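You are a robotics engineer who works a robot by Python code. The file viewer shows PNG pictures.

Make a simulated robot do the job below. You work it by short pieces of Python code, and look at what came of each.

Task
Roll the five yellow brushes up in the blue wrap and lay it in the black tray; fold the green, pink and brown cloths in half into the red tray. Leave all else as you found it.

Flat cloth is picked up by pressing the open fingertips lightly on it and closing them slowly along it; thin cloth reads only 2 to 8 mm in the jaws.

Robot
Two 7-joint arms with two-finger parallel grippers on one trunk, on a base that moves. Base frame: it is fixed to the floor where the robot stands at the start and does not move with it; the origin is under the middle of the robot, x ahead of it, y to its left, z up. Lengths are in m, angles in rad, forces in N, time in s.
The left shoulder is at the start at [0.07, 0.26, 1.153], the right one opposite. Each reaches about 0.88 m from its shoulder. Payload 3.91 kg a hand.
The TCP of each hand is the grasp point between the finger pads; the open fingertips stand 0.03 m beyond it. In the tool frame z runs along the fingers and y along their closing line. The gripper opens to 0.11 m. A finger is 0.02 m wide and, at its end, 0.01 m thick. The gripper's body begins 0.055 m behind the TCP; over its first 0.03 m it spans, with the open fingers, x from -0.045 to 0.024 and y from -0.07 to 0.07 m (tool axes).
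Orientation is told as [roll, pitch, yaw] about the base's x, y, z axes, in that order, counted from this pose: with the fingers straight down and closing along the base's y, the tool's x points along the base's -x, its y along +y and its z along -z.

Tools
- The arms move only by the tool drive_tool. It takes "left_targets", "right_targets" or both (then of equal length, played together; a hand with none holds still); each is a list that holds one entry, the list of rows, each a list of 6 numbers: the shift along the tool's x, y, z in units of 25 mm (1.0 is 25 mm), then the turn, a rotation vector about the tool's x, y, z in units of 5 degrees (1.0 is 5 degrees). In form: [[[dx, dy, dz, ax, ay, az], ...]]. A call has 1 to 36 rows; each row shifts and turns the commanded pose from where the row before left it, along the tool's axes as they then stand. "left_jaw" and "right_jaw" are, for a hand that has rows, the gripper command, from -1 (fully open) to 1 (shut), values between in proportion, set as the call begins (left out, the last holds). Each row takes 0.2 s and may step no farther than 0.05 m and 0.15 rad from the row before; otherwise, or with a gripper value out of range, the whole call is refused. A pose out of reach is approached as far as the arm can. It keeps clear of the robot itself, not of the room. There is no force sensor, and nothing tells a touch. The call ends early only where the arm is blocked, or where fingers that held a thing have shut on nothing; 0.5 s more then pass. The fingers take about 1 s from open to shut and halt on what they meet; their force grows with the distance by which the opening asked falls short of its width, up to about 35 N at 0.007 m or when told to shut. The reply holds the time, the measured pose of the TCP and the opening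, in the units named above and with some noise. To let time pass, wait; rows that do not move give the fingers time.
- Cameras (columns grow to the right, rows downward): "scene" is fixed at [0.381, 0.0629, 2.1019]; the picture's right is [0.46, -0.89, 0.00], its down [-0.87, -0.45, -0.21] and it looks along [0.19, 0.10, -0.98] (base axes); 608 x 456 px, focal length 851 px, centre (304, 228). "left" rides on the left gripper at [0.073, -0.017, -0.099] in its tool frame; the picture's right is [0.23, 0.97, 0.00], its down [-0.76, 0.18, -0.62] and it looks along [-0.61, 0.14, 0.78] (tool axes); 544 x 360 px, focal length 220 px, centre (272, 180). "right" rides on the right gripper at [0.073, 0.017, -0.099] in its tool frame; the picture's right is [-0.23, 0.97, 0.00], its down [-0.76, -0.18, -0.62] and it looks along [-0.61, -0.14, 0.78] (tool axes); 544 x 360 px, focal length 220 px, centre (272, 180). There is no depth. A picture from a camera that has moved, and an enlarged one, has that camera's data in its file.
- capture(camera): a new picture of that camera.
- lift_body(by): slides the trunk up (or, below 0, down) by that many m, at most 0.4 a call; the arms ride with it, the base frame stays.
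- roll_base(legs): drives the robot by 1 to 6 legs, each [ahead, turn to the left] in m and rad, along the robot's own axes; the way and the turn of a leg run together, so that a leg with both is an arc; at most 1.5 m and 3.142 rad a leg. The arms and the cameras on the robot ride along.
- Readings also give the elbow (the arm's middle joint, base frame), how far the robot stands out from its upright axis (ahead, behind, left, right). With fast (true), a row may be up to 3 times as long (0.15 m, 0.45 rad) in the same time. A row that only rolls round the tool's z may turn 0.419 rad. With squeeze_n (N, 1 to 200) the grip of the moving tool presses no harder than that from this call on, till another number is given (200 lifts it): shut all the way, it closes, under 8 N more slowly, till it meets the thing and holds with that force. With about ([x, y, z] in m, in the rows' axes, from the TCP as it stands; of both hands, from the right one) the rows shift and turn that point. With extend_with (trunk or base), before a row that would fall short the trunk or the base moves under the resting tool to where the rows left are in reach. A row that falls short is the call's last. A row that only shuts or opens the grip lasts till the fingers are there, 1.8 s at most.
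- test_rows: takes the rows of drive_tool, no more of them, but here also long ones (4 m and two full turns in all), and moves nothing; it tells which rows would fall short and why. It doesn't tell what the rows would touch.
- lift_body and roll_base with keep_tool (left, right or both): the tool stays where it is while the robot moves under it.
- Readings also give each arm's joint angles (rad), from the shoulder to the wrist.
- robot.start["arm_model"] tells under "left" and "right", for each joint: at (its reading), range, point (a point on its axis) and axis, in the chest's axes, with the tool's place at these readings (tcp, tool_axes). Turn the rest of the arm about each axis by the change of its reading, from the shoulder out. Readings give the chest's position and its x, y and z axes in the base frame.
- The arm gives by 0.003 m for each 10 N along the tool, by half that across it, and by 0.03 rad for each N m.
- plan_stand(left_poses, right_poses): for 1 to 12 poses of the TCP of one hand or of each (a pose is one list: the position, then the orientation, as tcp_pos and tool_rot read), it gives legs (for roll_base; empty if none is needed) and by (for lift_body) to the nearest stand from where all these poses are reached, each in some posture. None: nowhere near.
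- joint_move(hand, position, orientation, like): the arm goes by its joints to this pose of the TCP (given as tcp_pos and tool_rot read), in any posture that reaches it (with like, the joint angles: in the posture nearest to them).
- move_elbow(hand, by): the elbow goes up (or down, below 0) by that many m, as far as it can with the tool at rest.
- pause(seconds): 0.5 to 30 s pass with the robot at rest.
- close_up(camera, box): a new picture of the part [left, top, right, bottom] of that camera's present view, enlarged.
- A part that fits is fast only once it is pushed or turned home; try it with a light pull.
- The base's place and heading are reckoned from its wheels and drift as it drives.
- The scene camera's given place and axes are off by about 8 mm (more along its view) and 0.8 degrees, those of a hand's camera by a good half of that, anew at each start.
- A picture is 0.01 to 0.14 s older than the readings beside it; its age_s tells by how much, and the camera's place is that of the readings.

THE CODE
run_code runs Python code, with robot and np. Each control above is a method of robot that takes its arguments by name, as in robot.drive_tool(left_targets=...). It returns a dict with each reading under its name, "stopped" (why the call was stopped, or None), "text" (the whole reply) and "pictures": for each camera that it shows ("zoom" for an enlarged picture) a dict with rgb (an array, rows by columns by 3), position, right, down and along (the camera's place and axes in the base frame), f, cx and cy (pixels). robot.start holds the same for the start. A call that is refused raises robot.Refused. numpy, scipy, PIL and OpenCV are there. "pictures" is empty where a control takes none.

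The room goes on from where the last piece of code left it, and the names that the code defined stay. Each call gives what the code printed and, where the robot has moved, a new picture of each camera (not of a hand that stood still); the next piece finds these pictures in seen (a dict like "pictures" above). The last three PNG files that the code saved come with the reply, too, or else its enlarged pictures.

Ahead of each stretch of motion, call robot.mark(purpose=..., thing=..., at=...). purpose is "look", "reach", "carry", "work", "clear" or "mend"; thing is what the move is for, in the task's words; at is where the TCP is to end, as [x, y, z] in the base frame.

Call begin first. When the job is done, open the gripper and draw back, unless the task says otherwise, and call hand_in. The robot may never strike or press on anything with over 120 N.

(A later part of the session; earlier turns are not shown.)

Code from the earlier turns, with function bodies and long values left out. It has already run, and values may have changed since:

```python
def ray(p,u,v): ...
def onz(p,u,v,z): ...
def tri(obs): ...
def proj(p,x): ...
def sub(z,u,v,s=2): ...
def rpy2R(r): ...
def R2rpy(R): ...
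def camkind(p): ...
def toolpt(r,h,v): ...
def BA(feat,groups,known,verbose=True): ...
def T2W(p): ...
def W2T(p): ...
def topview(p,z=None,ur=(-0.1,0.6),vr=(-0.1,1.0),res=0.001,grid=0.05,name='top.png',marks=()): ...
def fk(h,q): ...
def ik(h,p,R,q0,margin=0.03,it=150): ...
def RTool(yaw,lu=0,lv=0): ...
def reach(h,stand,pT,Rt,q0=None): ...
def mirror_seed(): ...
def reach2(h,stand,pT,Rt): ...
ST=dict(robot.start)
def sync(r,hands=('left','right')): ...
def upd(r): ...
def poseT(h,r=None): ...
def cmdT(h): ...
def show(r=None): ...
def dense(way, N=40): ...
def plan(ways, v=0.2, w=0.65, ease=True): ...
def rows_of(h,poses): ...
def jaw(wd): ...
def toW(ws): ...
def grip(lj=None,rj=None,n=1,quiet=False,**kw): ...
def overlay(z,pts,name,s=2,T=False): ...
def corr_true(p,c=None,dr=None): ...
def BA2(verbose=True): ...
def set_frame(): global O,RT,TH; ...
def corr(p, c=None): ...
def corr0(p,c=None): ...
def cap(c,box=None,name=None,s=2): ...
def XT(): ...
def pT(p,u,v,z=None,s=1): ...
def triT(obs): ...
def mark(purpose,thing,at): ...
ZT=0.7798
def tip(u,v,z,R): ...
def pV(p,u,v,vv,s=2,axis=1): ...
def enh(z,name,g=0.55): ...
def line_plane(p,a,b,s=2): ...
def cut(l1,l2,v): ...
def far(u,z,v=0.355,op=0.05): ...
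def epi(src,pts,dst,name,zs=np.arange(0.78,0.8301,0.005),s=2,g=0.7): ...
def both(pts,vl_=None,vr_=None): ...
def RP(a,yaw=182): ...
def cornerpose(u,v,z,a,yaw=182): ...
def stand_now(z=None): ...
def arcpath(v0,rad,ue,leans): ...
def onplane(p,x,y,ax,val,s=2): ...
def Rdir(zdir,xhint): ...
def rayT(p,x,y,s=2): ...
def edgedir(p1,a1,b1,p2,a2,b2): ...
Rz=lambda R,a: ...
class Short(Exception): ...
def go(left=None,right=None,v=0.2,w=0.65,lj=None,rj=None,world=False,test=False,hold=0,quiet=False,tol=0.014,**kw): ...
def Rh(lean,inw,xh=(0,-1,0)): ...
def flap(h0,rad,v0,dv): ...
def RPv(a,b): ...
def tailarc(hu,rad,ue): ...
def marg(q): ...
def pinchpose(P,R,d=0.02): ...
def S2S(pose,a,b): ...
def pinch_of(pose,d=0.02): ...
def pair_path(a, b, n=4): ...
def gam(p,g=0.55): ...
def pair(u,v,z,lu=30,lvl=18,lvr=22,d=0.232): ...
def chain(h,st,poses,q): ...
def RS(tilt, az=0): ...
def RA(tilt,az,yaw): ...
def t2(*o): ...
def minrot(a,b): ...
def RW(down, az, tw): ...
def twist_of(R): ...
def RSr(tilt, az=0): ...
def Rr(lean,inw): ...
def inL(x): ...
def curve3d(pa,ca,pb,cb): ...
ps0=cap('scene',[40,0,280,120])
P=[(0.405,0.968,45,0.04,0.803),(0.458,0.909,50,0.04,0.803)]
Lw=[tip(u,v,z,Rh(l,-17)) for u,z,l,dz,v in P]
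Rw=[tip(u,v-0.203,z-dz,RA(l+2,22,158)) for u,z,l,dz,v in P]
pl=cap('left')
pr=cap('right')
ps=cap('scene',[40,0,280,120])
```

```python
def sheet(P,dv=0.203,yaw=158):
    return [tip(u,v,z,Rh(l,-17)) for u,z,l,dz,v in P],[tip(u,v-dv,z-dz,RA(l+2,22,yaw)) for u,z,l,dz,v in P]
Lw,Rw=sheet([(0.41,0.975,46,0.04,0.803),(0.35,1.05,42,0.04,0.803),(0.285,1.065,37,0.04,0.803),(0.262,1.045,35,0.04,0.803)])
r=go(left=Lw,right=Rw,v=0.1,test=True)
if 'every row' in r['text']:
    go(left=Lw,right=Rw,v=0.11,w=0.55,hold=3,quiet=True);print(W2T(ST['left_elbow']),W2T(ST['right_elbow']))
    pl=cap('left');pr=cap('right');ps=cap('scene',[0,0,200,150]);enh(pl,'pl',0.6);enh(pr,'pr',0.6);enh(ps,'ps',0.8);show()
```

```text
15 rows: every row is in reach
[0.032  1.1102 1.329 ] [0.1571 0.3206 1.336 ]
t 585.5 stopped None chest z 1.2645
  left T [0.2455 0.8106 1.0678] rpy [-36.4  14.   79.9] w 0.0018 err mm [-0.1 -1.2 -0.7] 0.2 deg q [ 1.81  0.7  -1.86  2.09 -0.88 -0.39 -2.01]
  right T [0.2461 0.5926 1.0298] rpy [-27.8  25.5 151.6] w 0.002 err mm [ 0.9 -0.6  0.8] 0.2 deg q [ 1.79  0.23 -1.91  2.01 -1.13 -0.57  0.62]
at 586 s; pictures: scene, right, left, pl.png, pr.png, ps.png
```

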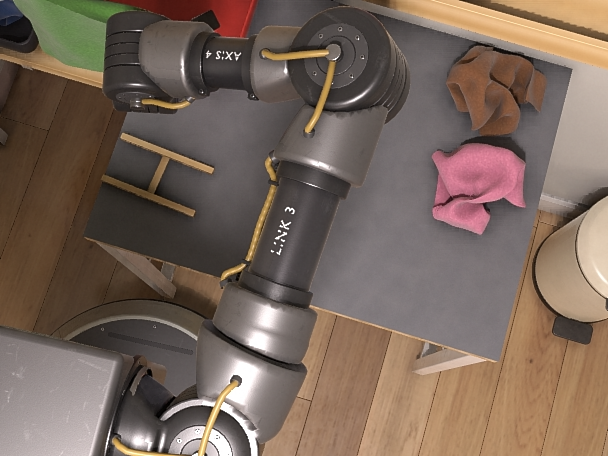

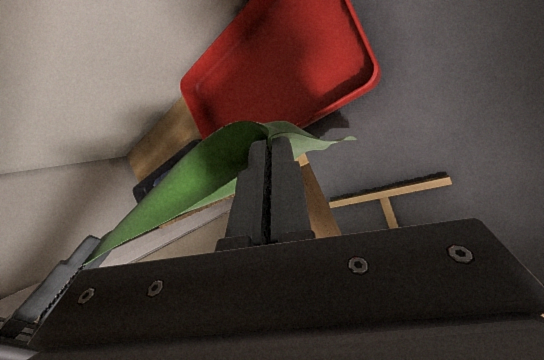

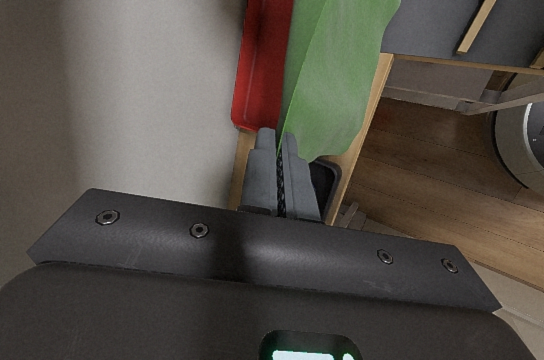

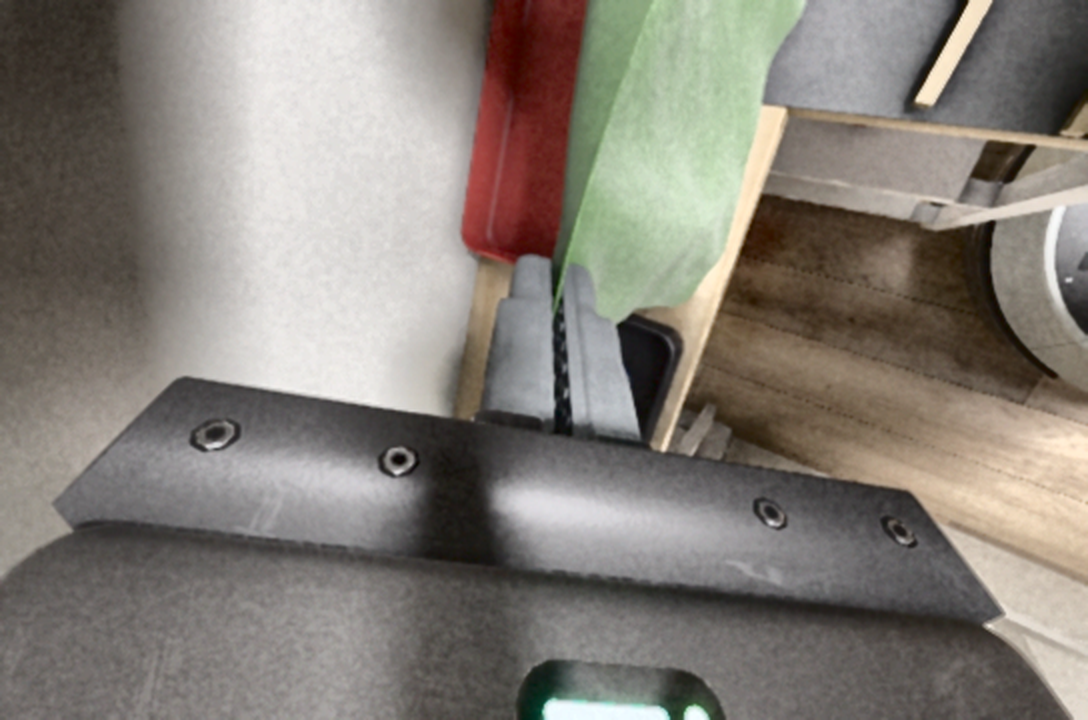

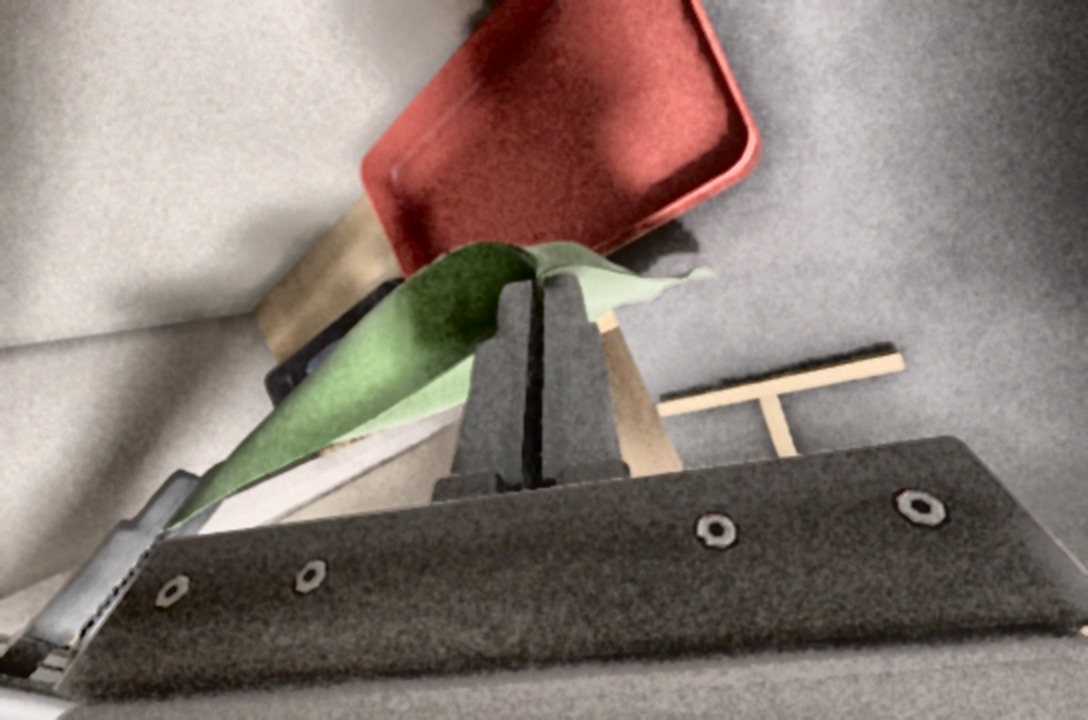

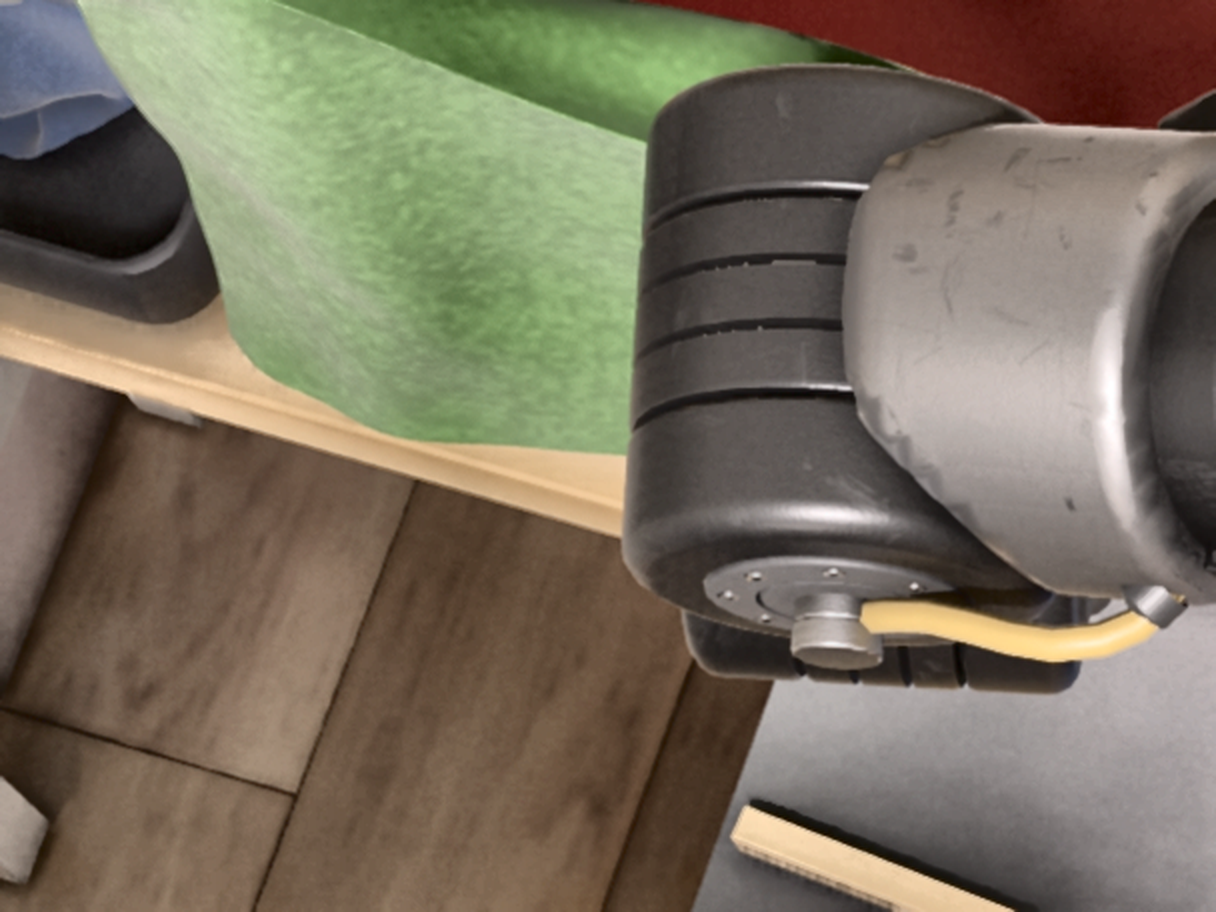

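```python
print('C',t2((pl,688,302),(ps,243,352)),'B',pT(pr,712,272,0.82,2))
mark('work','green cloth',(0.435,0.70,0.95))
Lw,Rw=sheet([(0.285,1.015,37,0.04,0.803),(0.32,0.985,41,0.04,0.803),(0.37,0.968,45,0.041,0.803),(0.435,0.96,48,0.043,0.803),(0.457,0.938,50,0.043,0.803)])
go(left=Lw,right=Rw,v=0.07,w=0.55)
pl=cap('left');pr=cap('right');ps=cap('scene',[40,0,280,120])
a=topview(gam(ps,0.6),z=0.785,ur=(0.27,0.51),vr=(0.50,0.88),res=0.0004,grid=0.02,name='ts.png')
enh(pl,'pl',0.6);enh(pr,'pr',0.6)
```

```text
C (array([0.2562, 0.8311, 0.8119]), array([0.0056, 0.0056])) B [0.2524 0.5872 0.82  ]
t 590.7 stopped None chest z 1.2642
  left T [0.4347 0.8106 0.9562] rpy [-51.1  10.7  76.9] w 0.0018 err mm [-0.3 -1.1 -0.2] 0.2 deg q [ 1.46  0.47 -1.91  1.32 -0.31 -0.32 -2.64]
  right T [0.4361 0.5906 0.9151] rpy [-41.5  34.5 144.7] w 0.002 err mm [ 1.  -0.6  1.6] 0.2 deg q [ 1.48  0.21 -2.11  1.26 -0.3  -0.53 -0.19]
at 591 s; pictures: scene, right, left, ts.png, pl.png, pr.png
```

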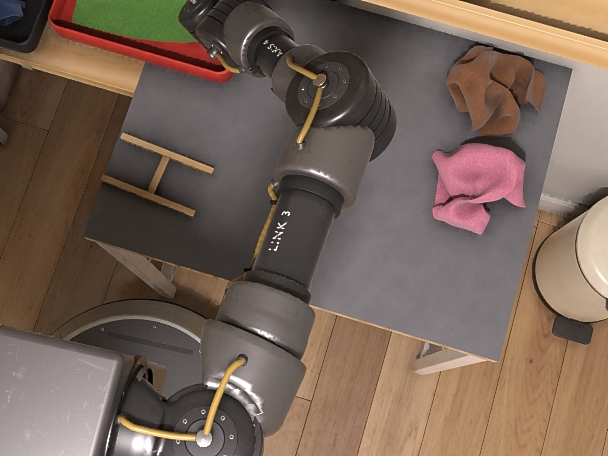

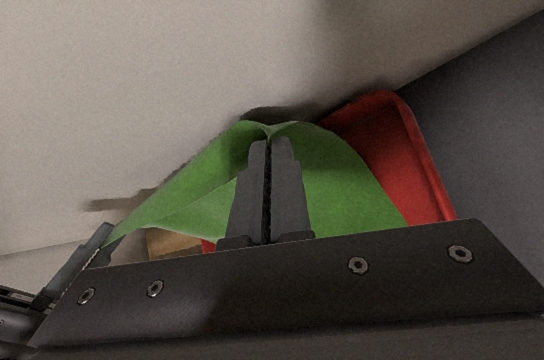

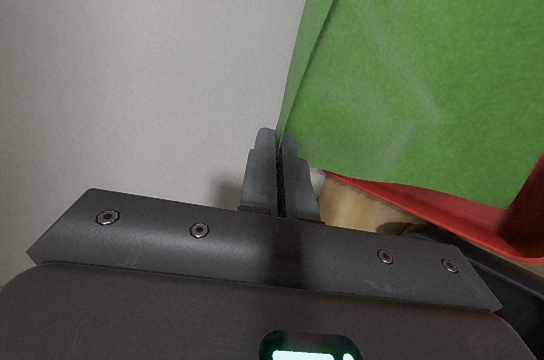

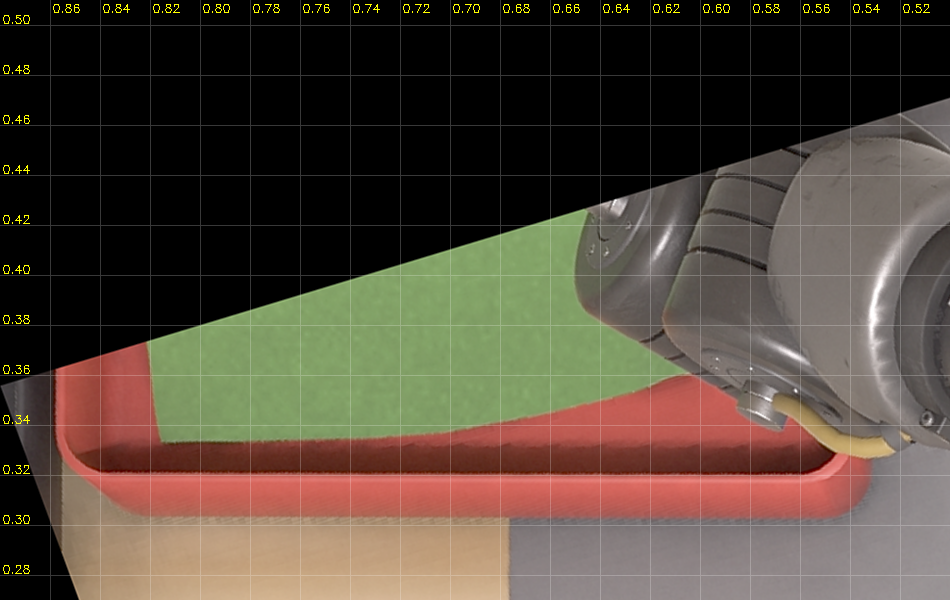

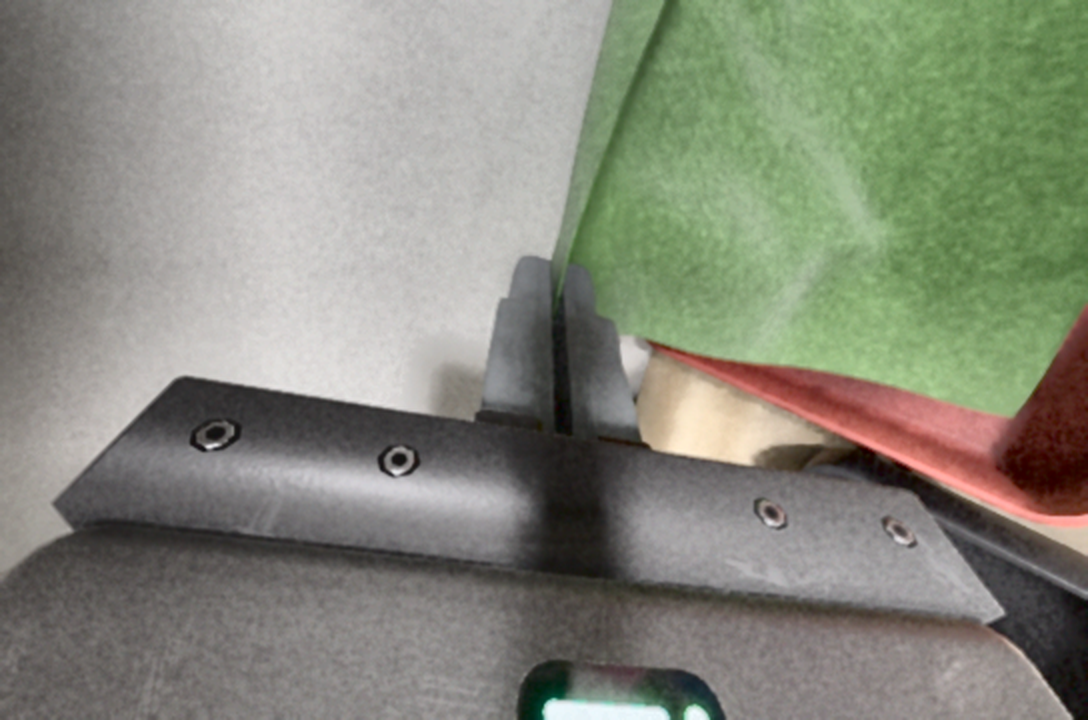

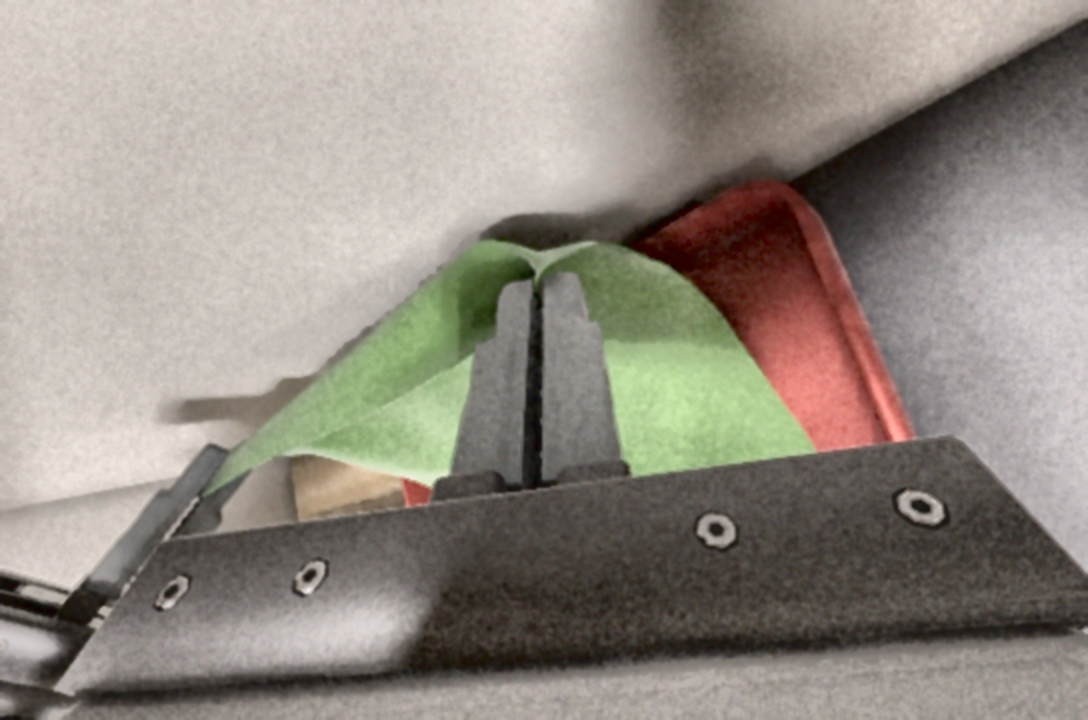

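```python
Lw=[tip(0.45,0.804,0.905,Rh(48,-17)),tip(0.415,0.805,0.868,Rh(38,-15)),tip(0.368,0.805,0.826,Rh(24,-11))]
Rw=[tip(0.447,0.60,0.868,RA(48,22,160)),tip(0.43,0.60,0.85,RA(38,26,166)),tip(0.40,0.60,0.832,RA(24,35,175))]
r=go(left=Lw,right=Rw,v=0.07,test=True)
if 'every row' in r['text']:
    go(left=Lw,right=Rw,v=0.07,w=0.45);print(W2T(ST['left_elbow']),W2T(ST['right_elbow']))
    pl=cap('left');pr=cap('right');ps=cap('scene',[40,0,280,120])
    a=topview(gam(ps,0.6),z=0.785,ur=(0.27,0.51),vr=(0.50,0.88),res=0.0004,grid=0.02,name='ts.png')
    enh(pl,'pl',0.6);enh(pr,'pr',0.6)
```

```text
11 rows: every row is in reach
t 593.4 stopped None chest z 1.2642
  left T [0.356  0.8101 0.8526] rpy [-24.5   9.9  85.4] w 0.0018 err mm [ 0.  -0.6 -0.3] 0.2 deg q [ 1.4   0.37 -1.92  1.24 -0.7  -0.18 -2.41]
  right T [0.3906 0.5929 0.8612] rpy [-16.1  18.1 172.3] w 0.002 err mm [ 0.6 -0.1  1.8] 0.2 deg q [ 1.48  0.07 -2.14  1.01 -0.66  0.01 -0.34]
[0.0937 1.0034 1.193 ] [0.1612 0.3779 1.215 ]
at 594 s; pictures: scene, right, left, ts.png, pl.png, pr.png
```

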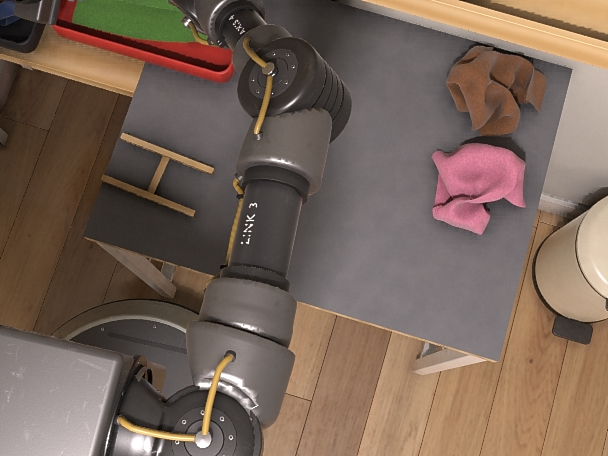

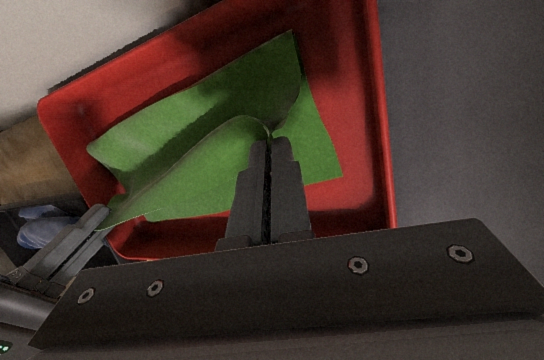

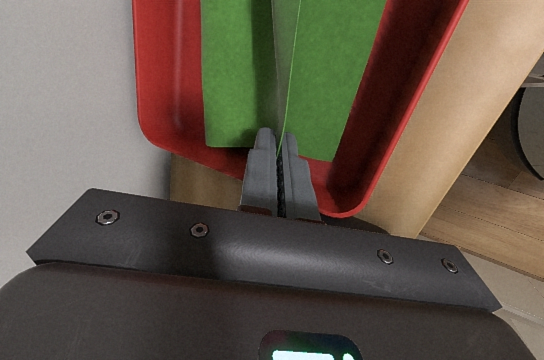

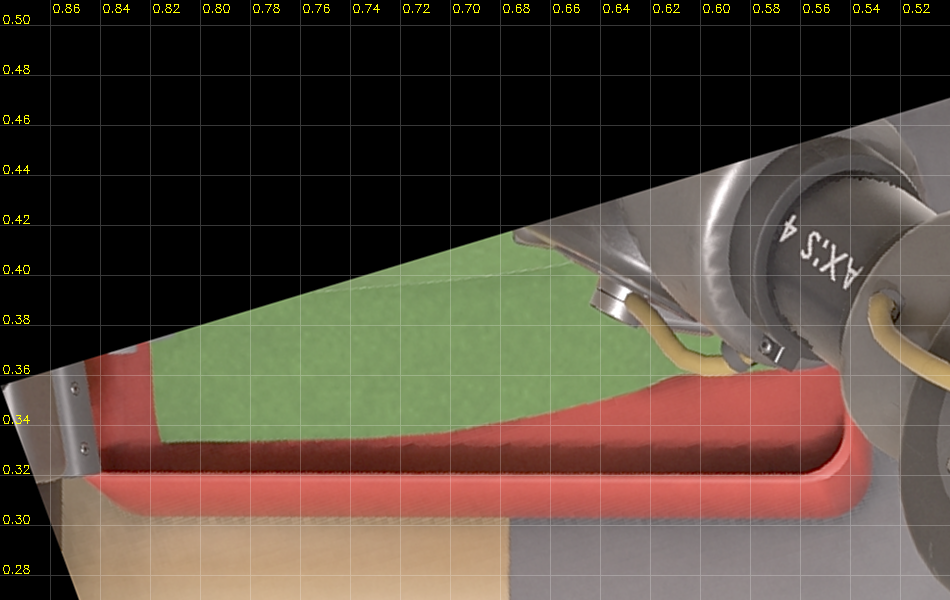

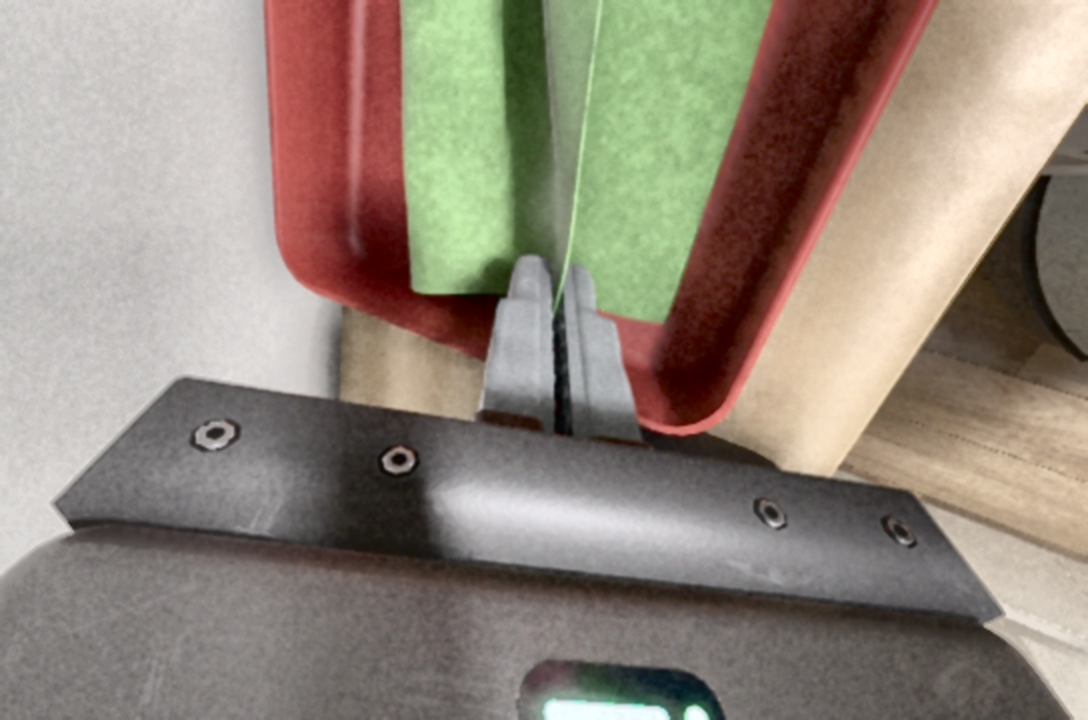

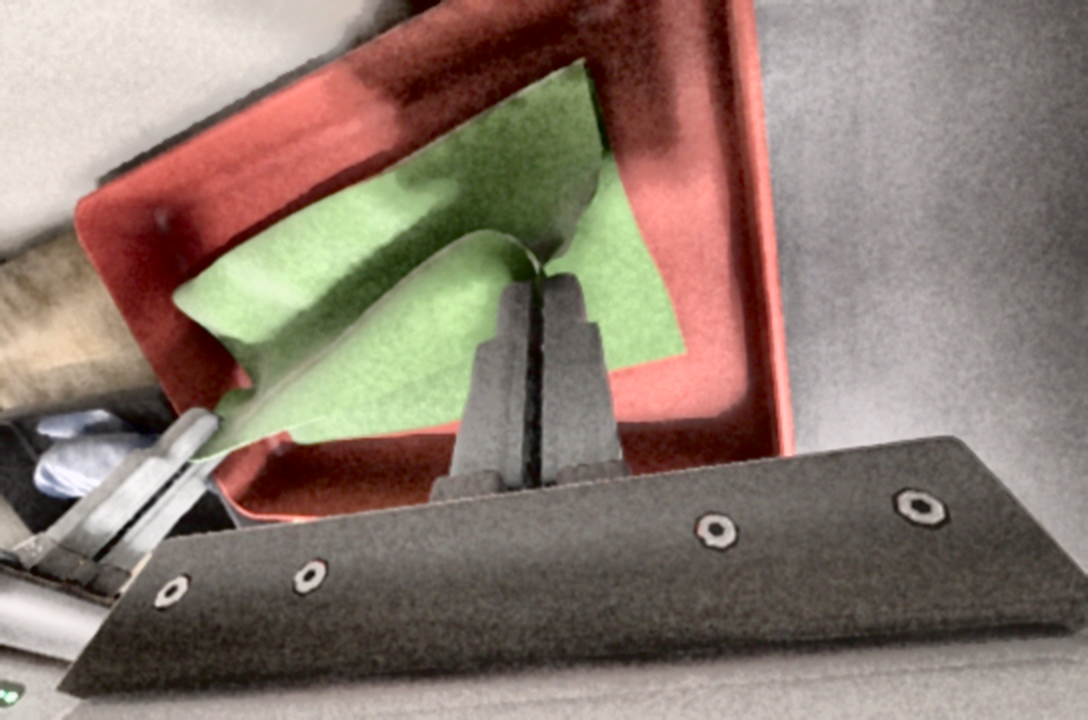

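```python
a=topview(gam(pr,0.6),z=0.787,ur=(0.29,0.51),vr=(0.52,0.86),res=0.00035,grid=0.02,name='tr.png')
print('B',pT(pr,684,352,0.785,2),'fold R',pT(pr,584,60,0.79,2),'fold L',pT(pr,173,297,0.79,2),pT(pl,413,292,0.79,2),'C',pT(pl,667,324,0.785,2))
zr=cap('right',[200,60,360,200]);enh(zr,'zr',0.6)
```

```text
B [0.3609 0.5659 0.785 ] fold R [0.4724 0.5818 0.79  ] fold L [0.4382 0.8581 0.79  ] [0.4441 0.8408 0.79  ] C [0.3289 0.817  0.785 ]
at 594 s; pictures: tr.png, zr.png
```

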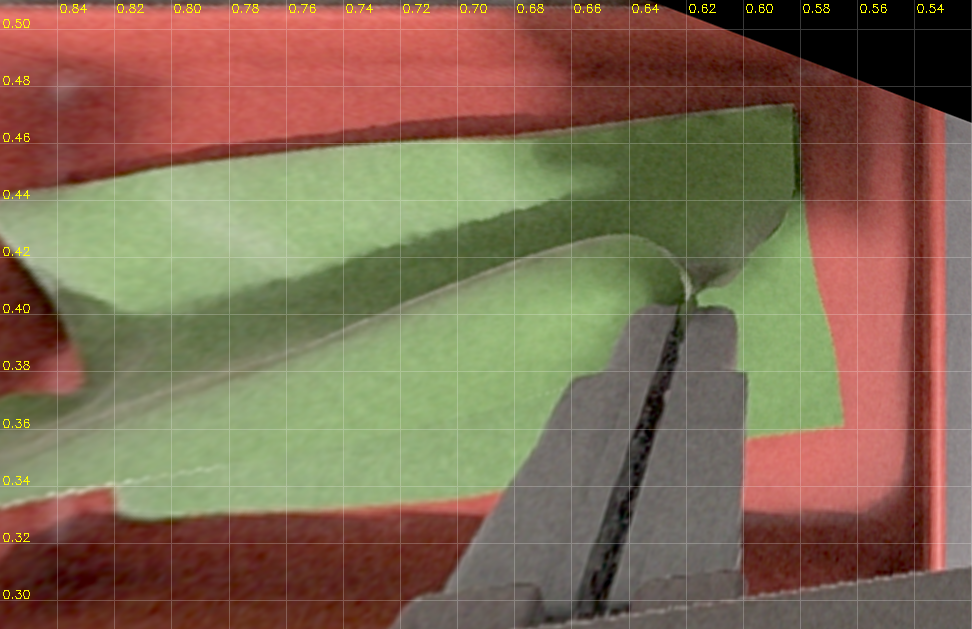

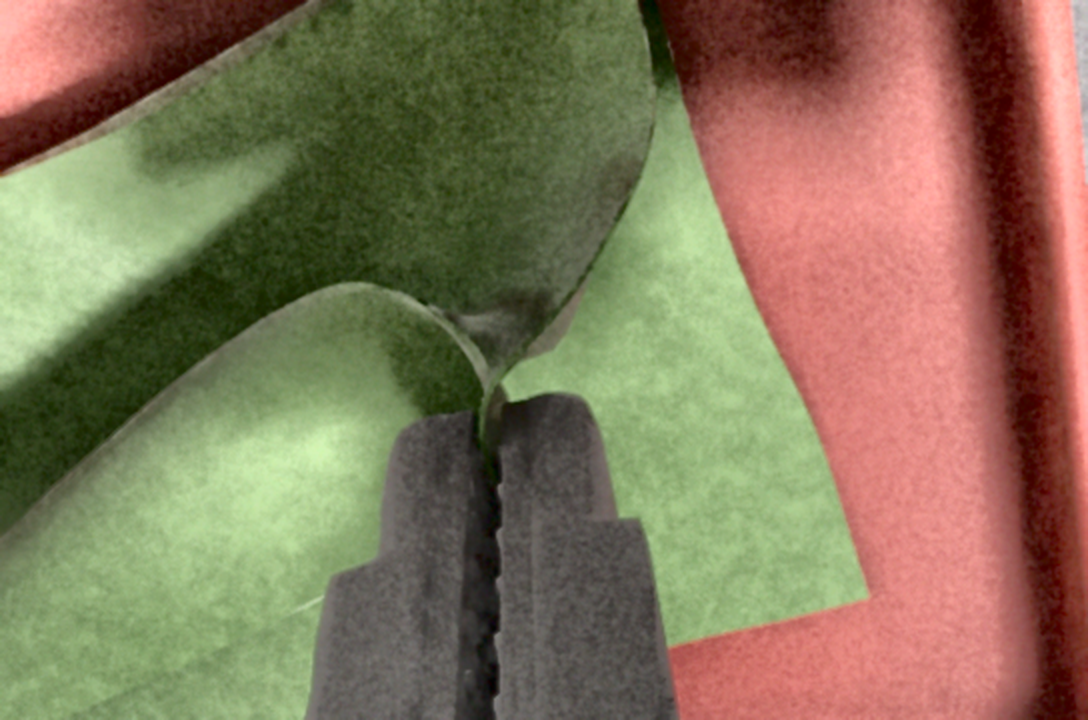

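```python
Lw=[tip(0.350,0.806,0.818,Rh(21,-10)),tip(0.352,0.806,0.796,Rh(20,-10))]
Rw=[tip(0.374,0.596,0.826,RA(20,35,178)),tip(0.388,0.593,0.799,RA(18,35,180))]
go(left=Lw,right=Rw,v=0.05,w=0.45,quiet=True)
mark('clear','green cloth',(0.33,0.70,0.93))
grip(lj=0.024,rj=0.024,n=3,squeeze_n=200,quiet=True)
Lw=[tip(0.349,0.808,0.83,Rh(20,-10)),tip(0.34,0.80,0.90,Rh(22,-12))]
Rw=[tip(0.384,0.590,0.835,RA(18,35,180)),tip(0.37,0.58,0.90,RA(22,35,175))]
go(left=Lw,right=Rw,v=[0.06,0.12],w=0.45)
pl=cap('left');pr=cap('right')
a=topview(gam(pr,0.6),z=0.79,ur=(0.29,0.51),vr=(0.52,0.86),res=0.00035,grid=0.02,name='tr.png')
enh(pl,'pl',0.6);enh(pr,'pr',0.6)
```

```text
t 598.5 stopped None chest z 1.2648
  left T [0.3284 0.805  0.9273] rpy [-22.6  11.   85.3] w 0.0238 err mm [-0.6 -1.3  0.1] 0.2 deg q [ 1.53  0.45 -1.86  1.47 -0.86 -0.19 -2.27]
  right T [0.3613 0.5733 0.9295] rpy [-14.8  16.8 172.5] w 0.024 err mm [ 0.5 -0.3  1.7] 0.3 deg q [ 1.64  0.18 -2.09  1.31 -0.78 -0.04 -0.22]
at 599 s; pictures: scene, right, left, tr.png, pl.png, pr.png
```

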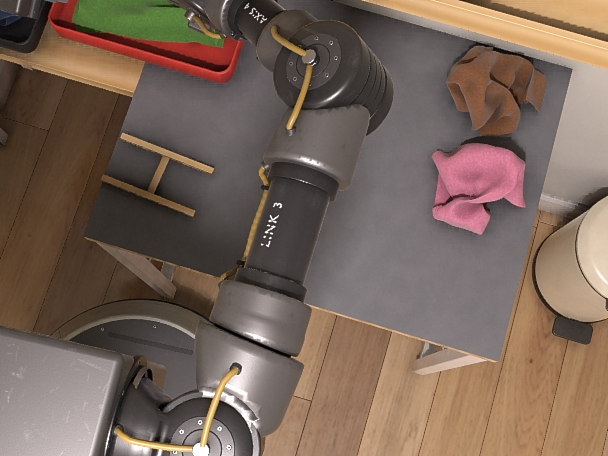

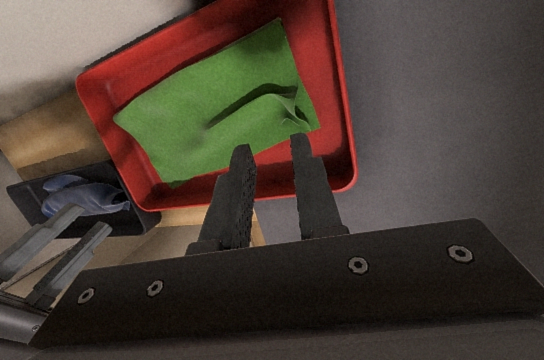

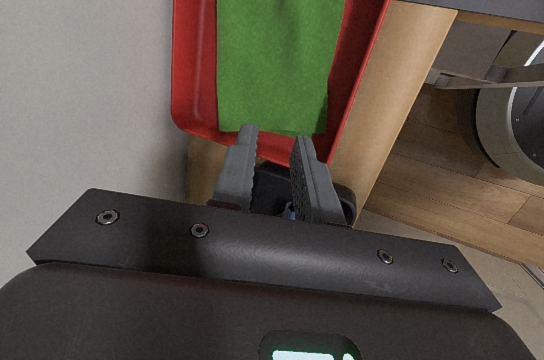

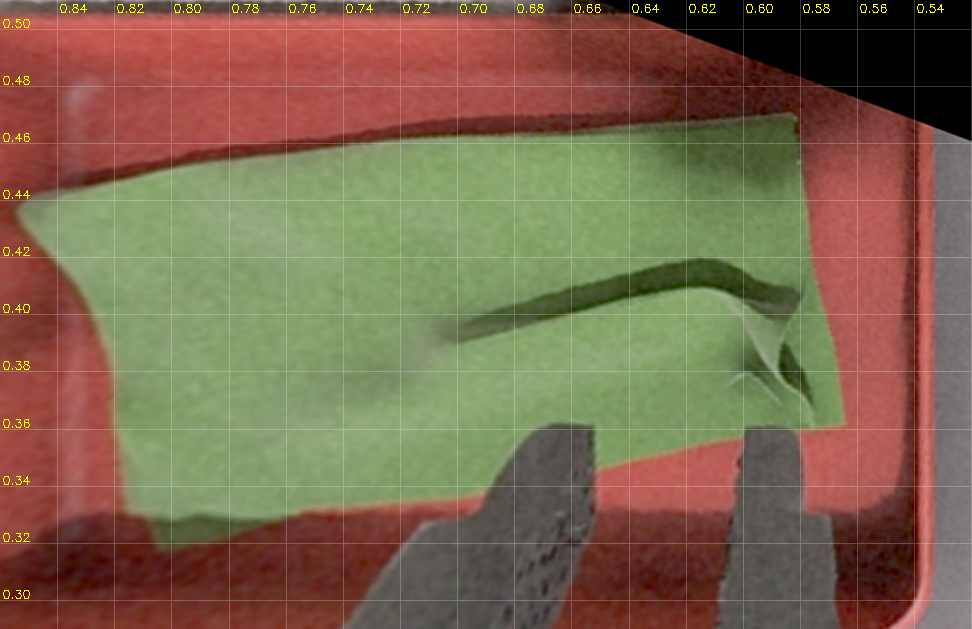

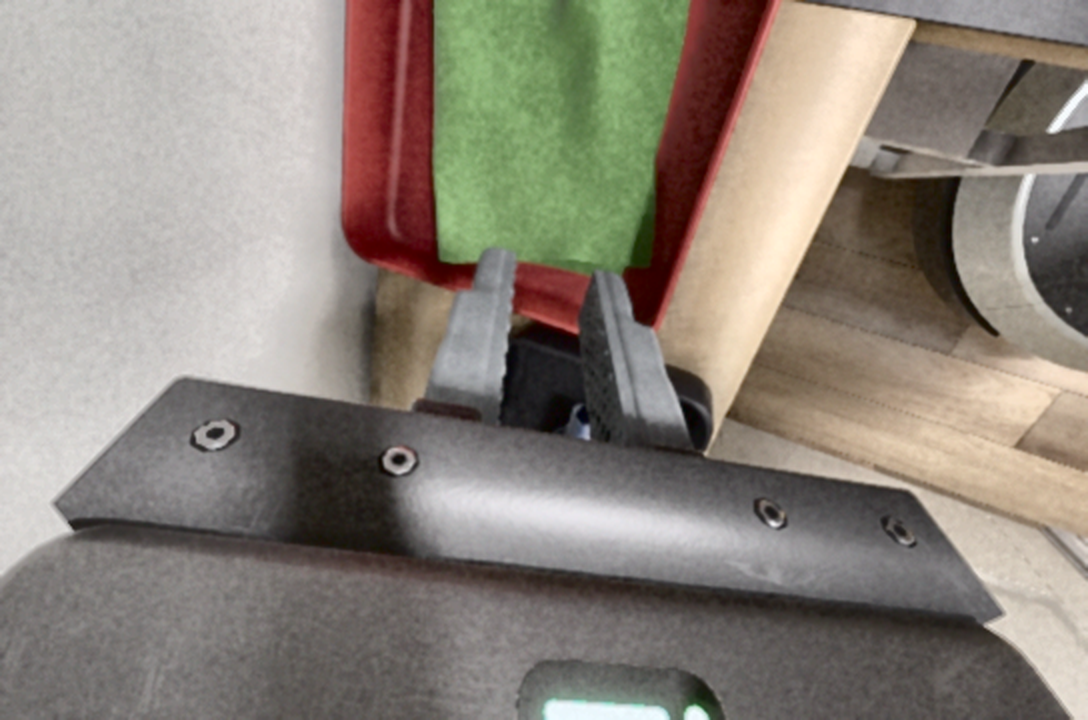

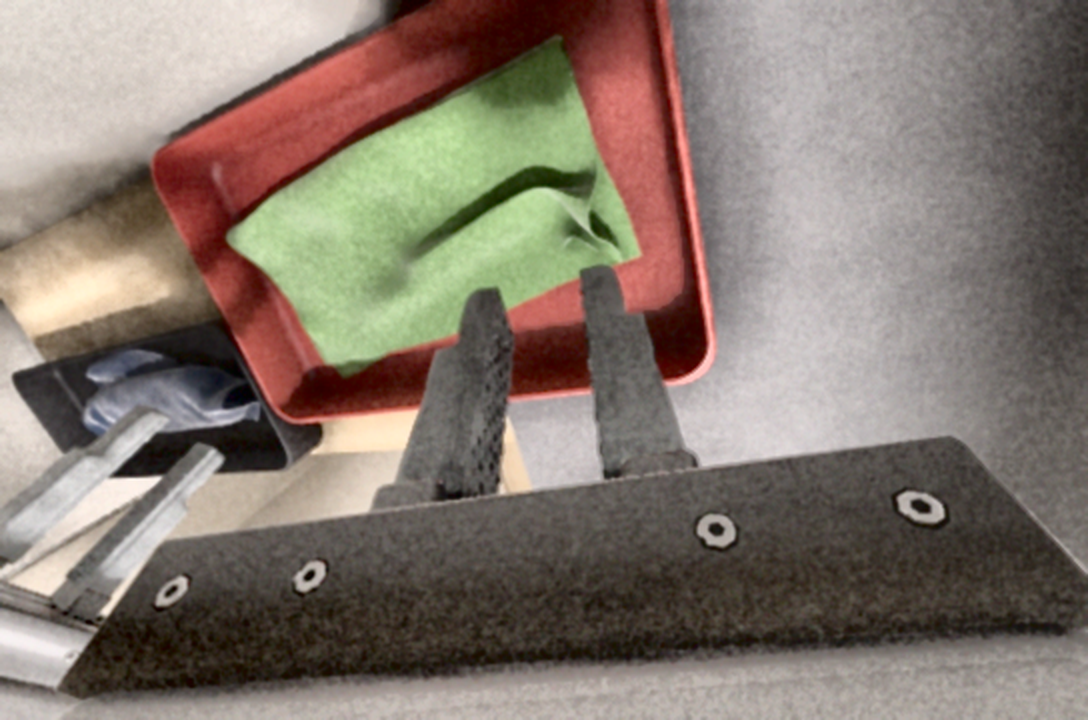

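```python
zr=cap('right',[190,50,340,150]);enh(zr,'zr',0.6)
p3=cap('scene',[60,0,240,80]);enh(p3,'p3',0.7)
pp=cap('scene',[415,130,545,240]);a=topview(gam(pp,0.9),z=ZT+0.002,ur=(0.16,0.36),vr=(-0.01,0.21),res=0.00025,grid=0.02,name='ts.png')
```

```text
at 599 s; pictures: zr.png, p3.png, ts.png
```

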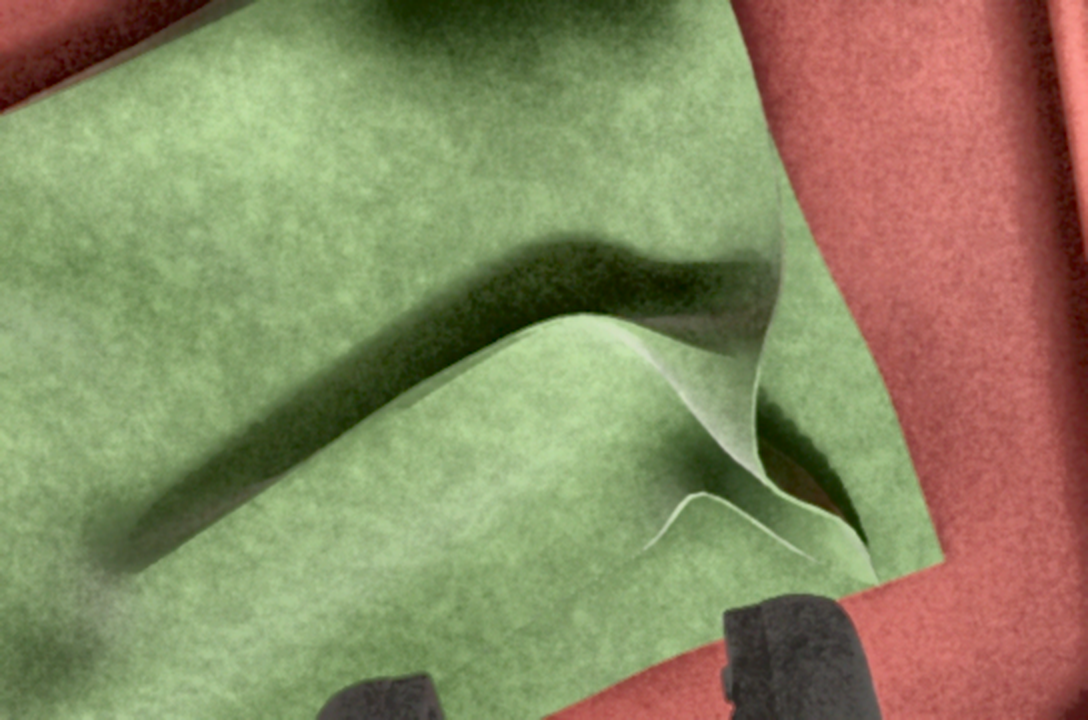

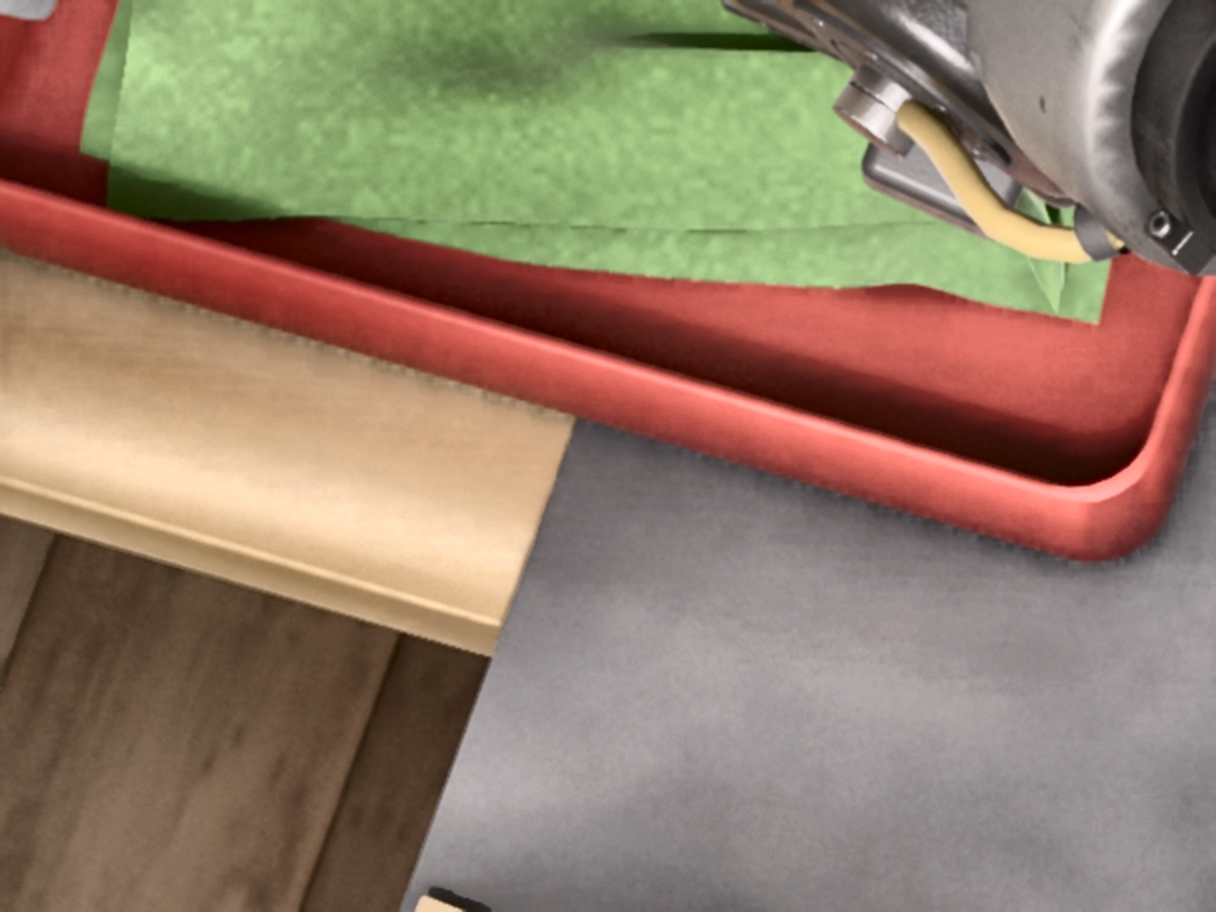

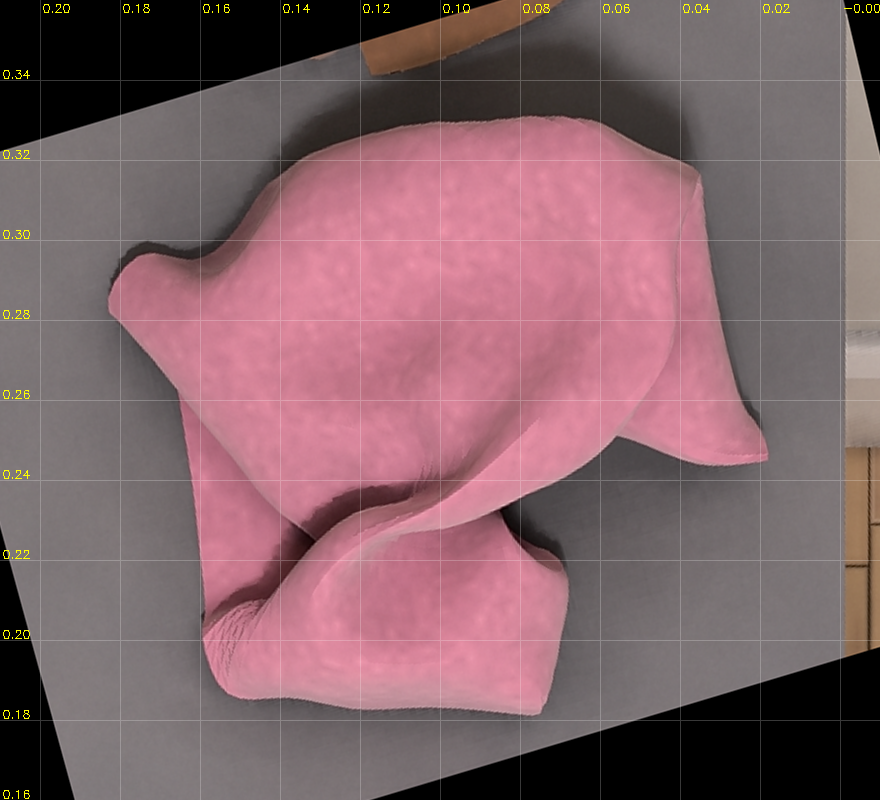

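```python
mark('reach','pink cloth',(0.265,0.035,0.811))
Rw=[((0.32,0.42,0.955),RA(20,25,150)),((0.275,0.18,0.955),RA(12,0,112)),((0.268,0.06,0.925),RA(3,-10,92)),((0.268,0.038,0.885),RTool(90))]
r=go(right=Rw,v=0.2,test=True)
if 'every row' in r['text']:
    go(right=Rw,v=[0.23,0.23,0.2,0.12],rj=0.05);print(W2T(ST['right_elbow']))
    pr=cap('right');enh(pr,'pr',0.8)
    zr=cap('right',[190,30,370,170]);enh(zr,'zr',0.8)
```

```text
16 rows: every row is in reach
t 601.9 stopped None chest z 1.2646
  left T [0.3284 0.805  0.9267] rpy [-22.5  11.   85.4] w 0.0238 err mm [-0.6 -1.3 -0.5] 0.1 deg q [ 1.54  0.44 -1.88  1.47 -0.85 -0.18 -2.26]
  right T [0.2686 0.0378 0.8859] rpy [-0.1 -0.2 90.1] w 0.05 err mm [ 0.6 -0.2  0.9] 0.3 deg q [ 1.58  0.94 -2.18  1.   -1.05  0.32  0.22]
[0.052  0.0793 1.25  ]
at 602 s; pictures: scene, right, pr.png, zr.png
```

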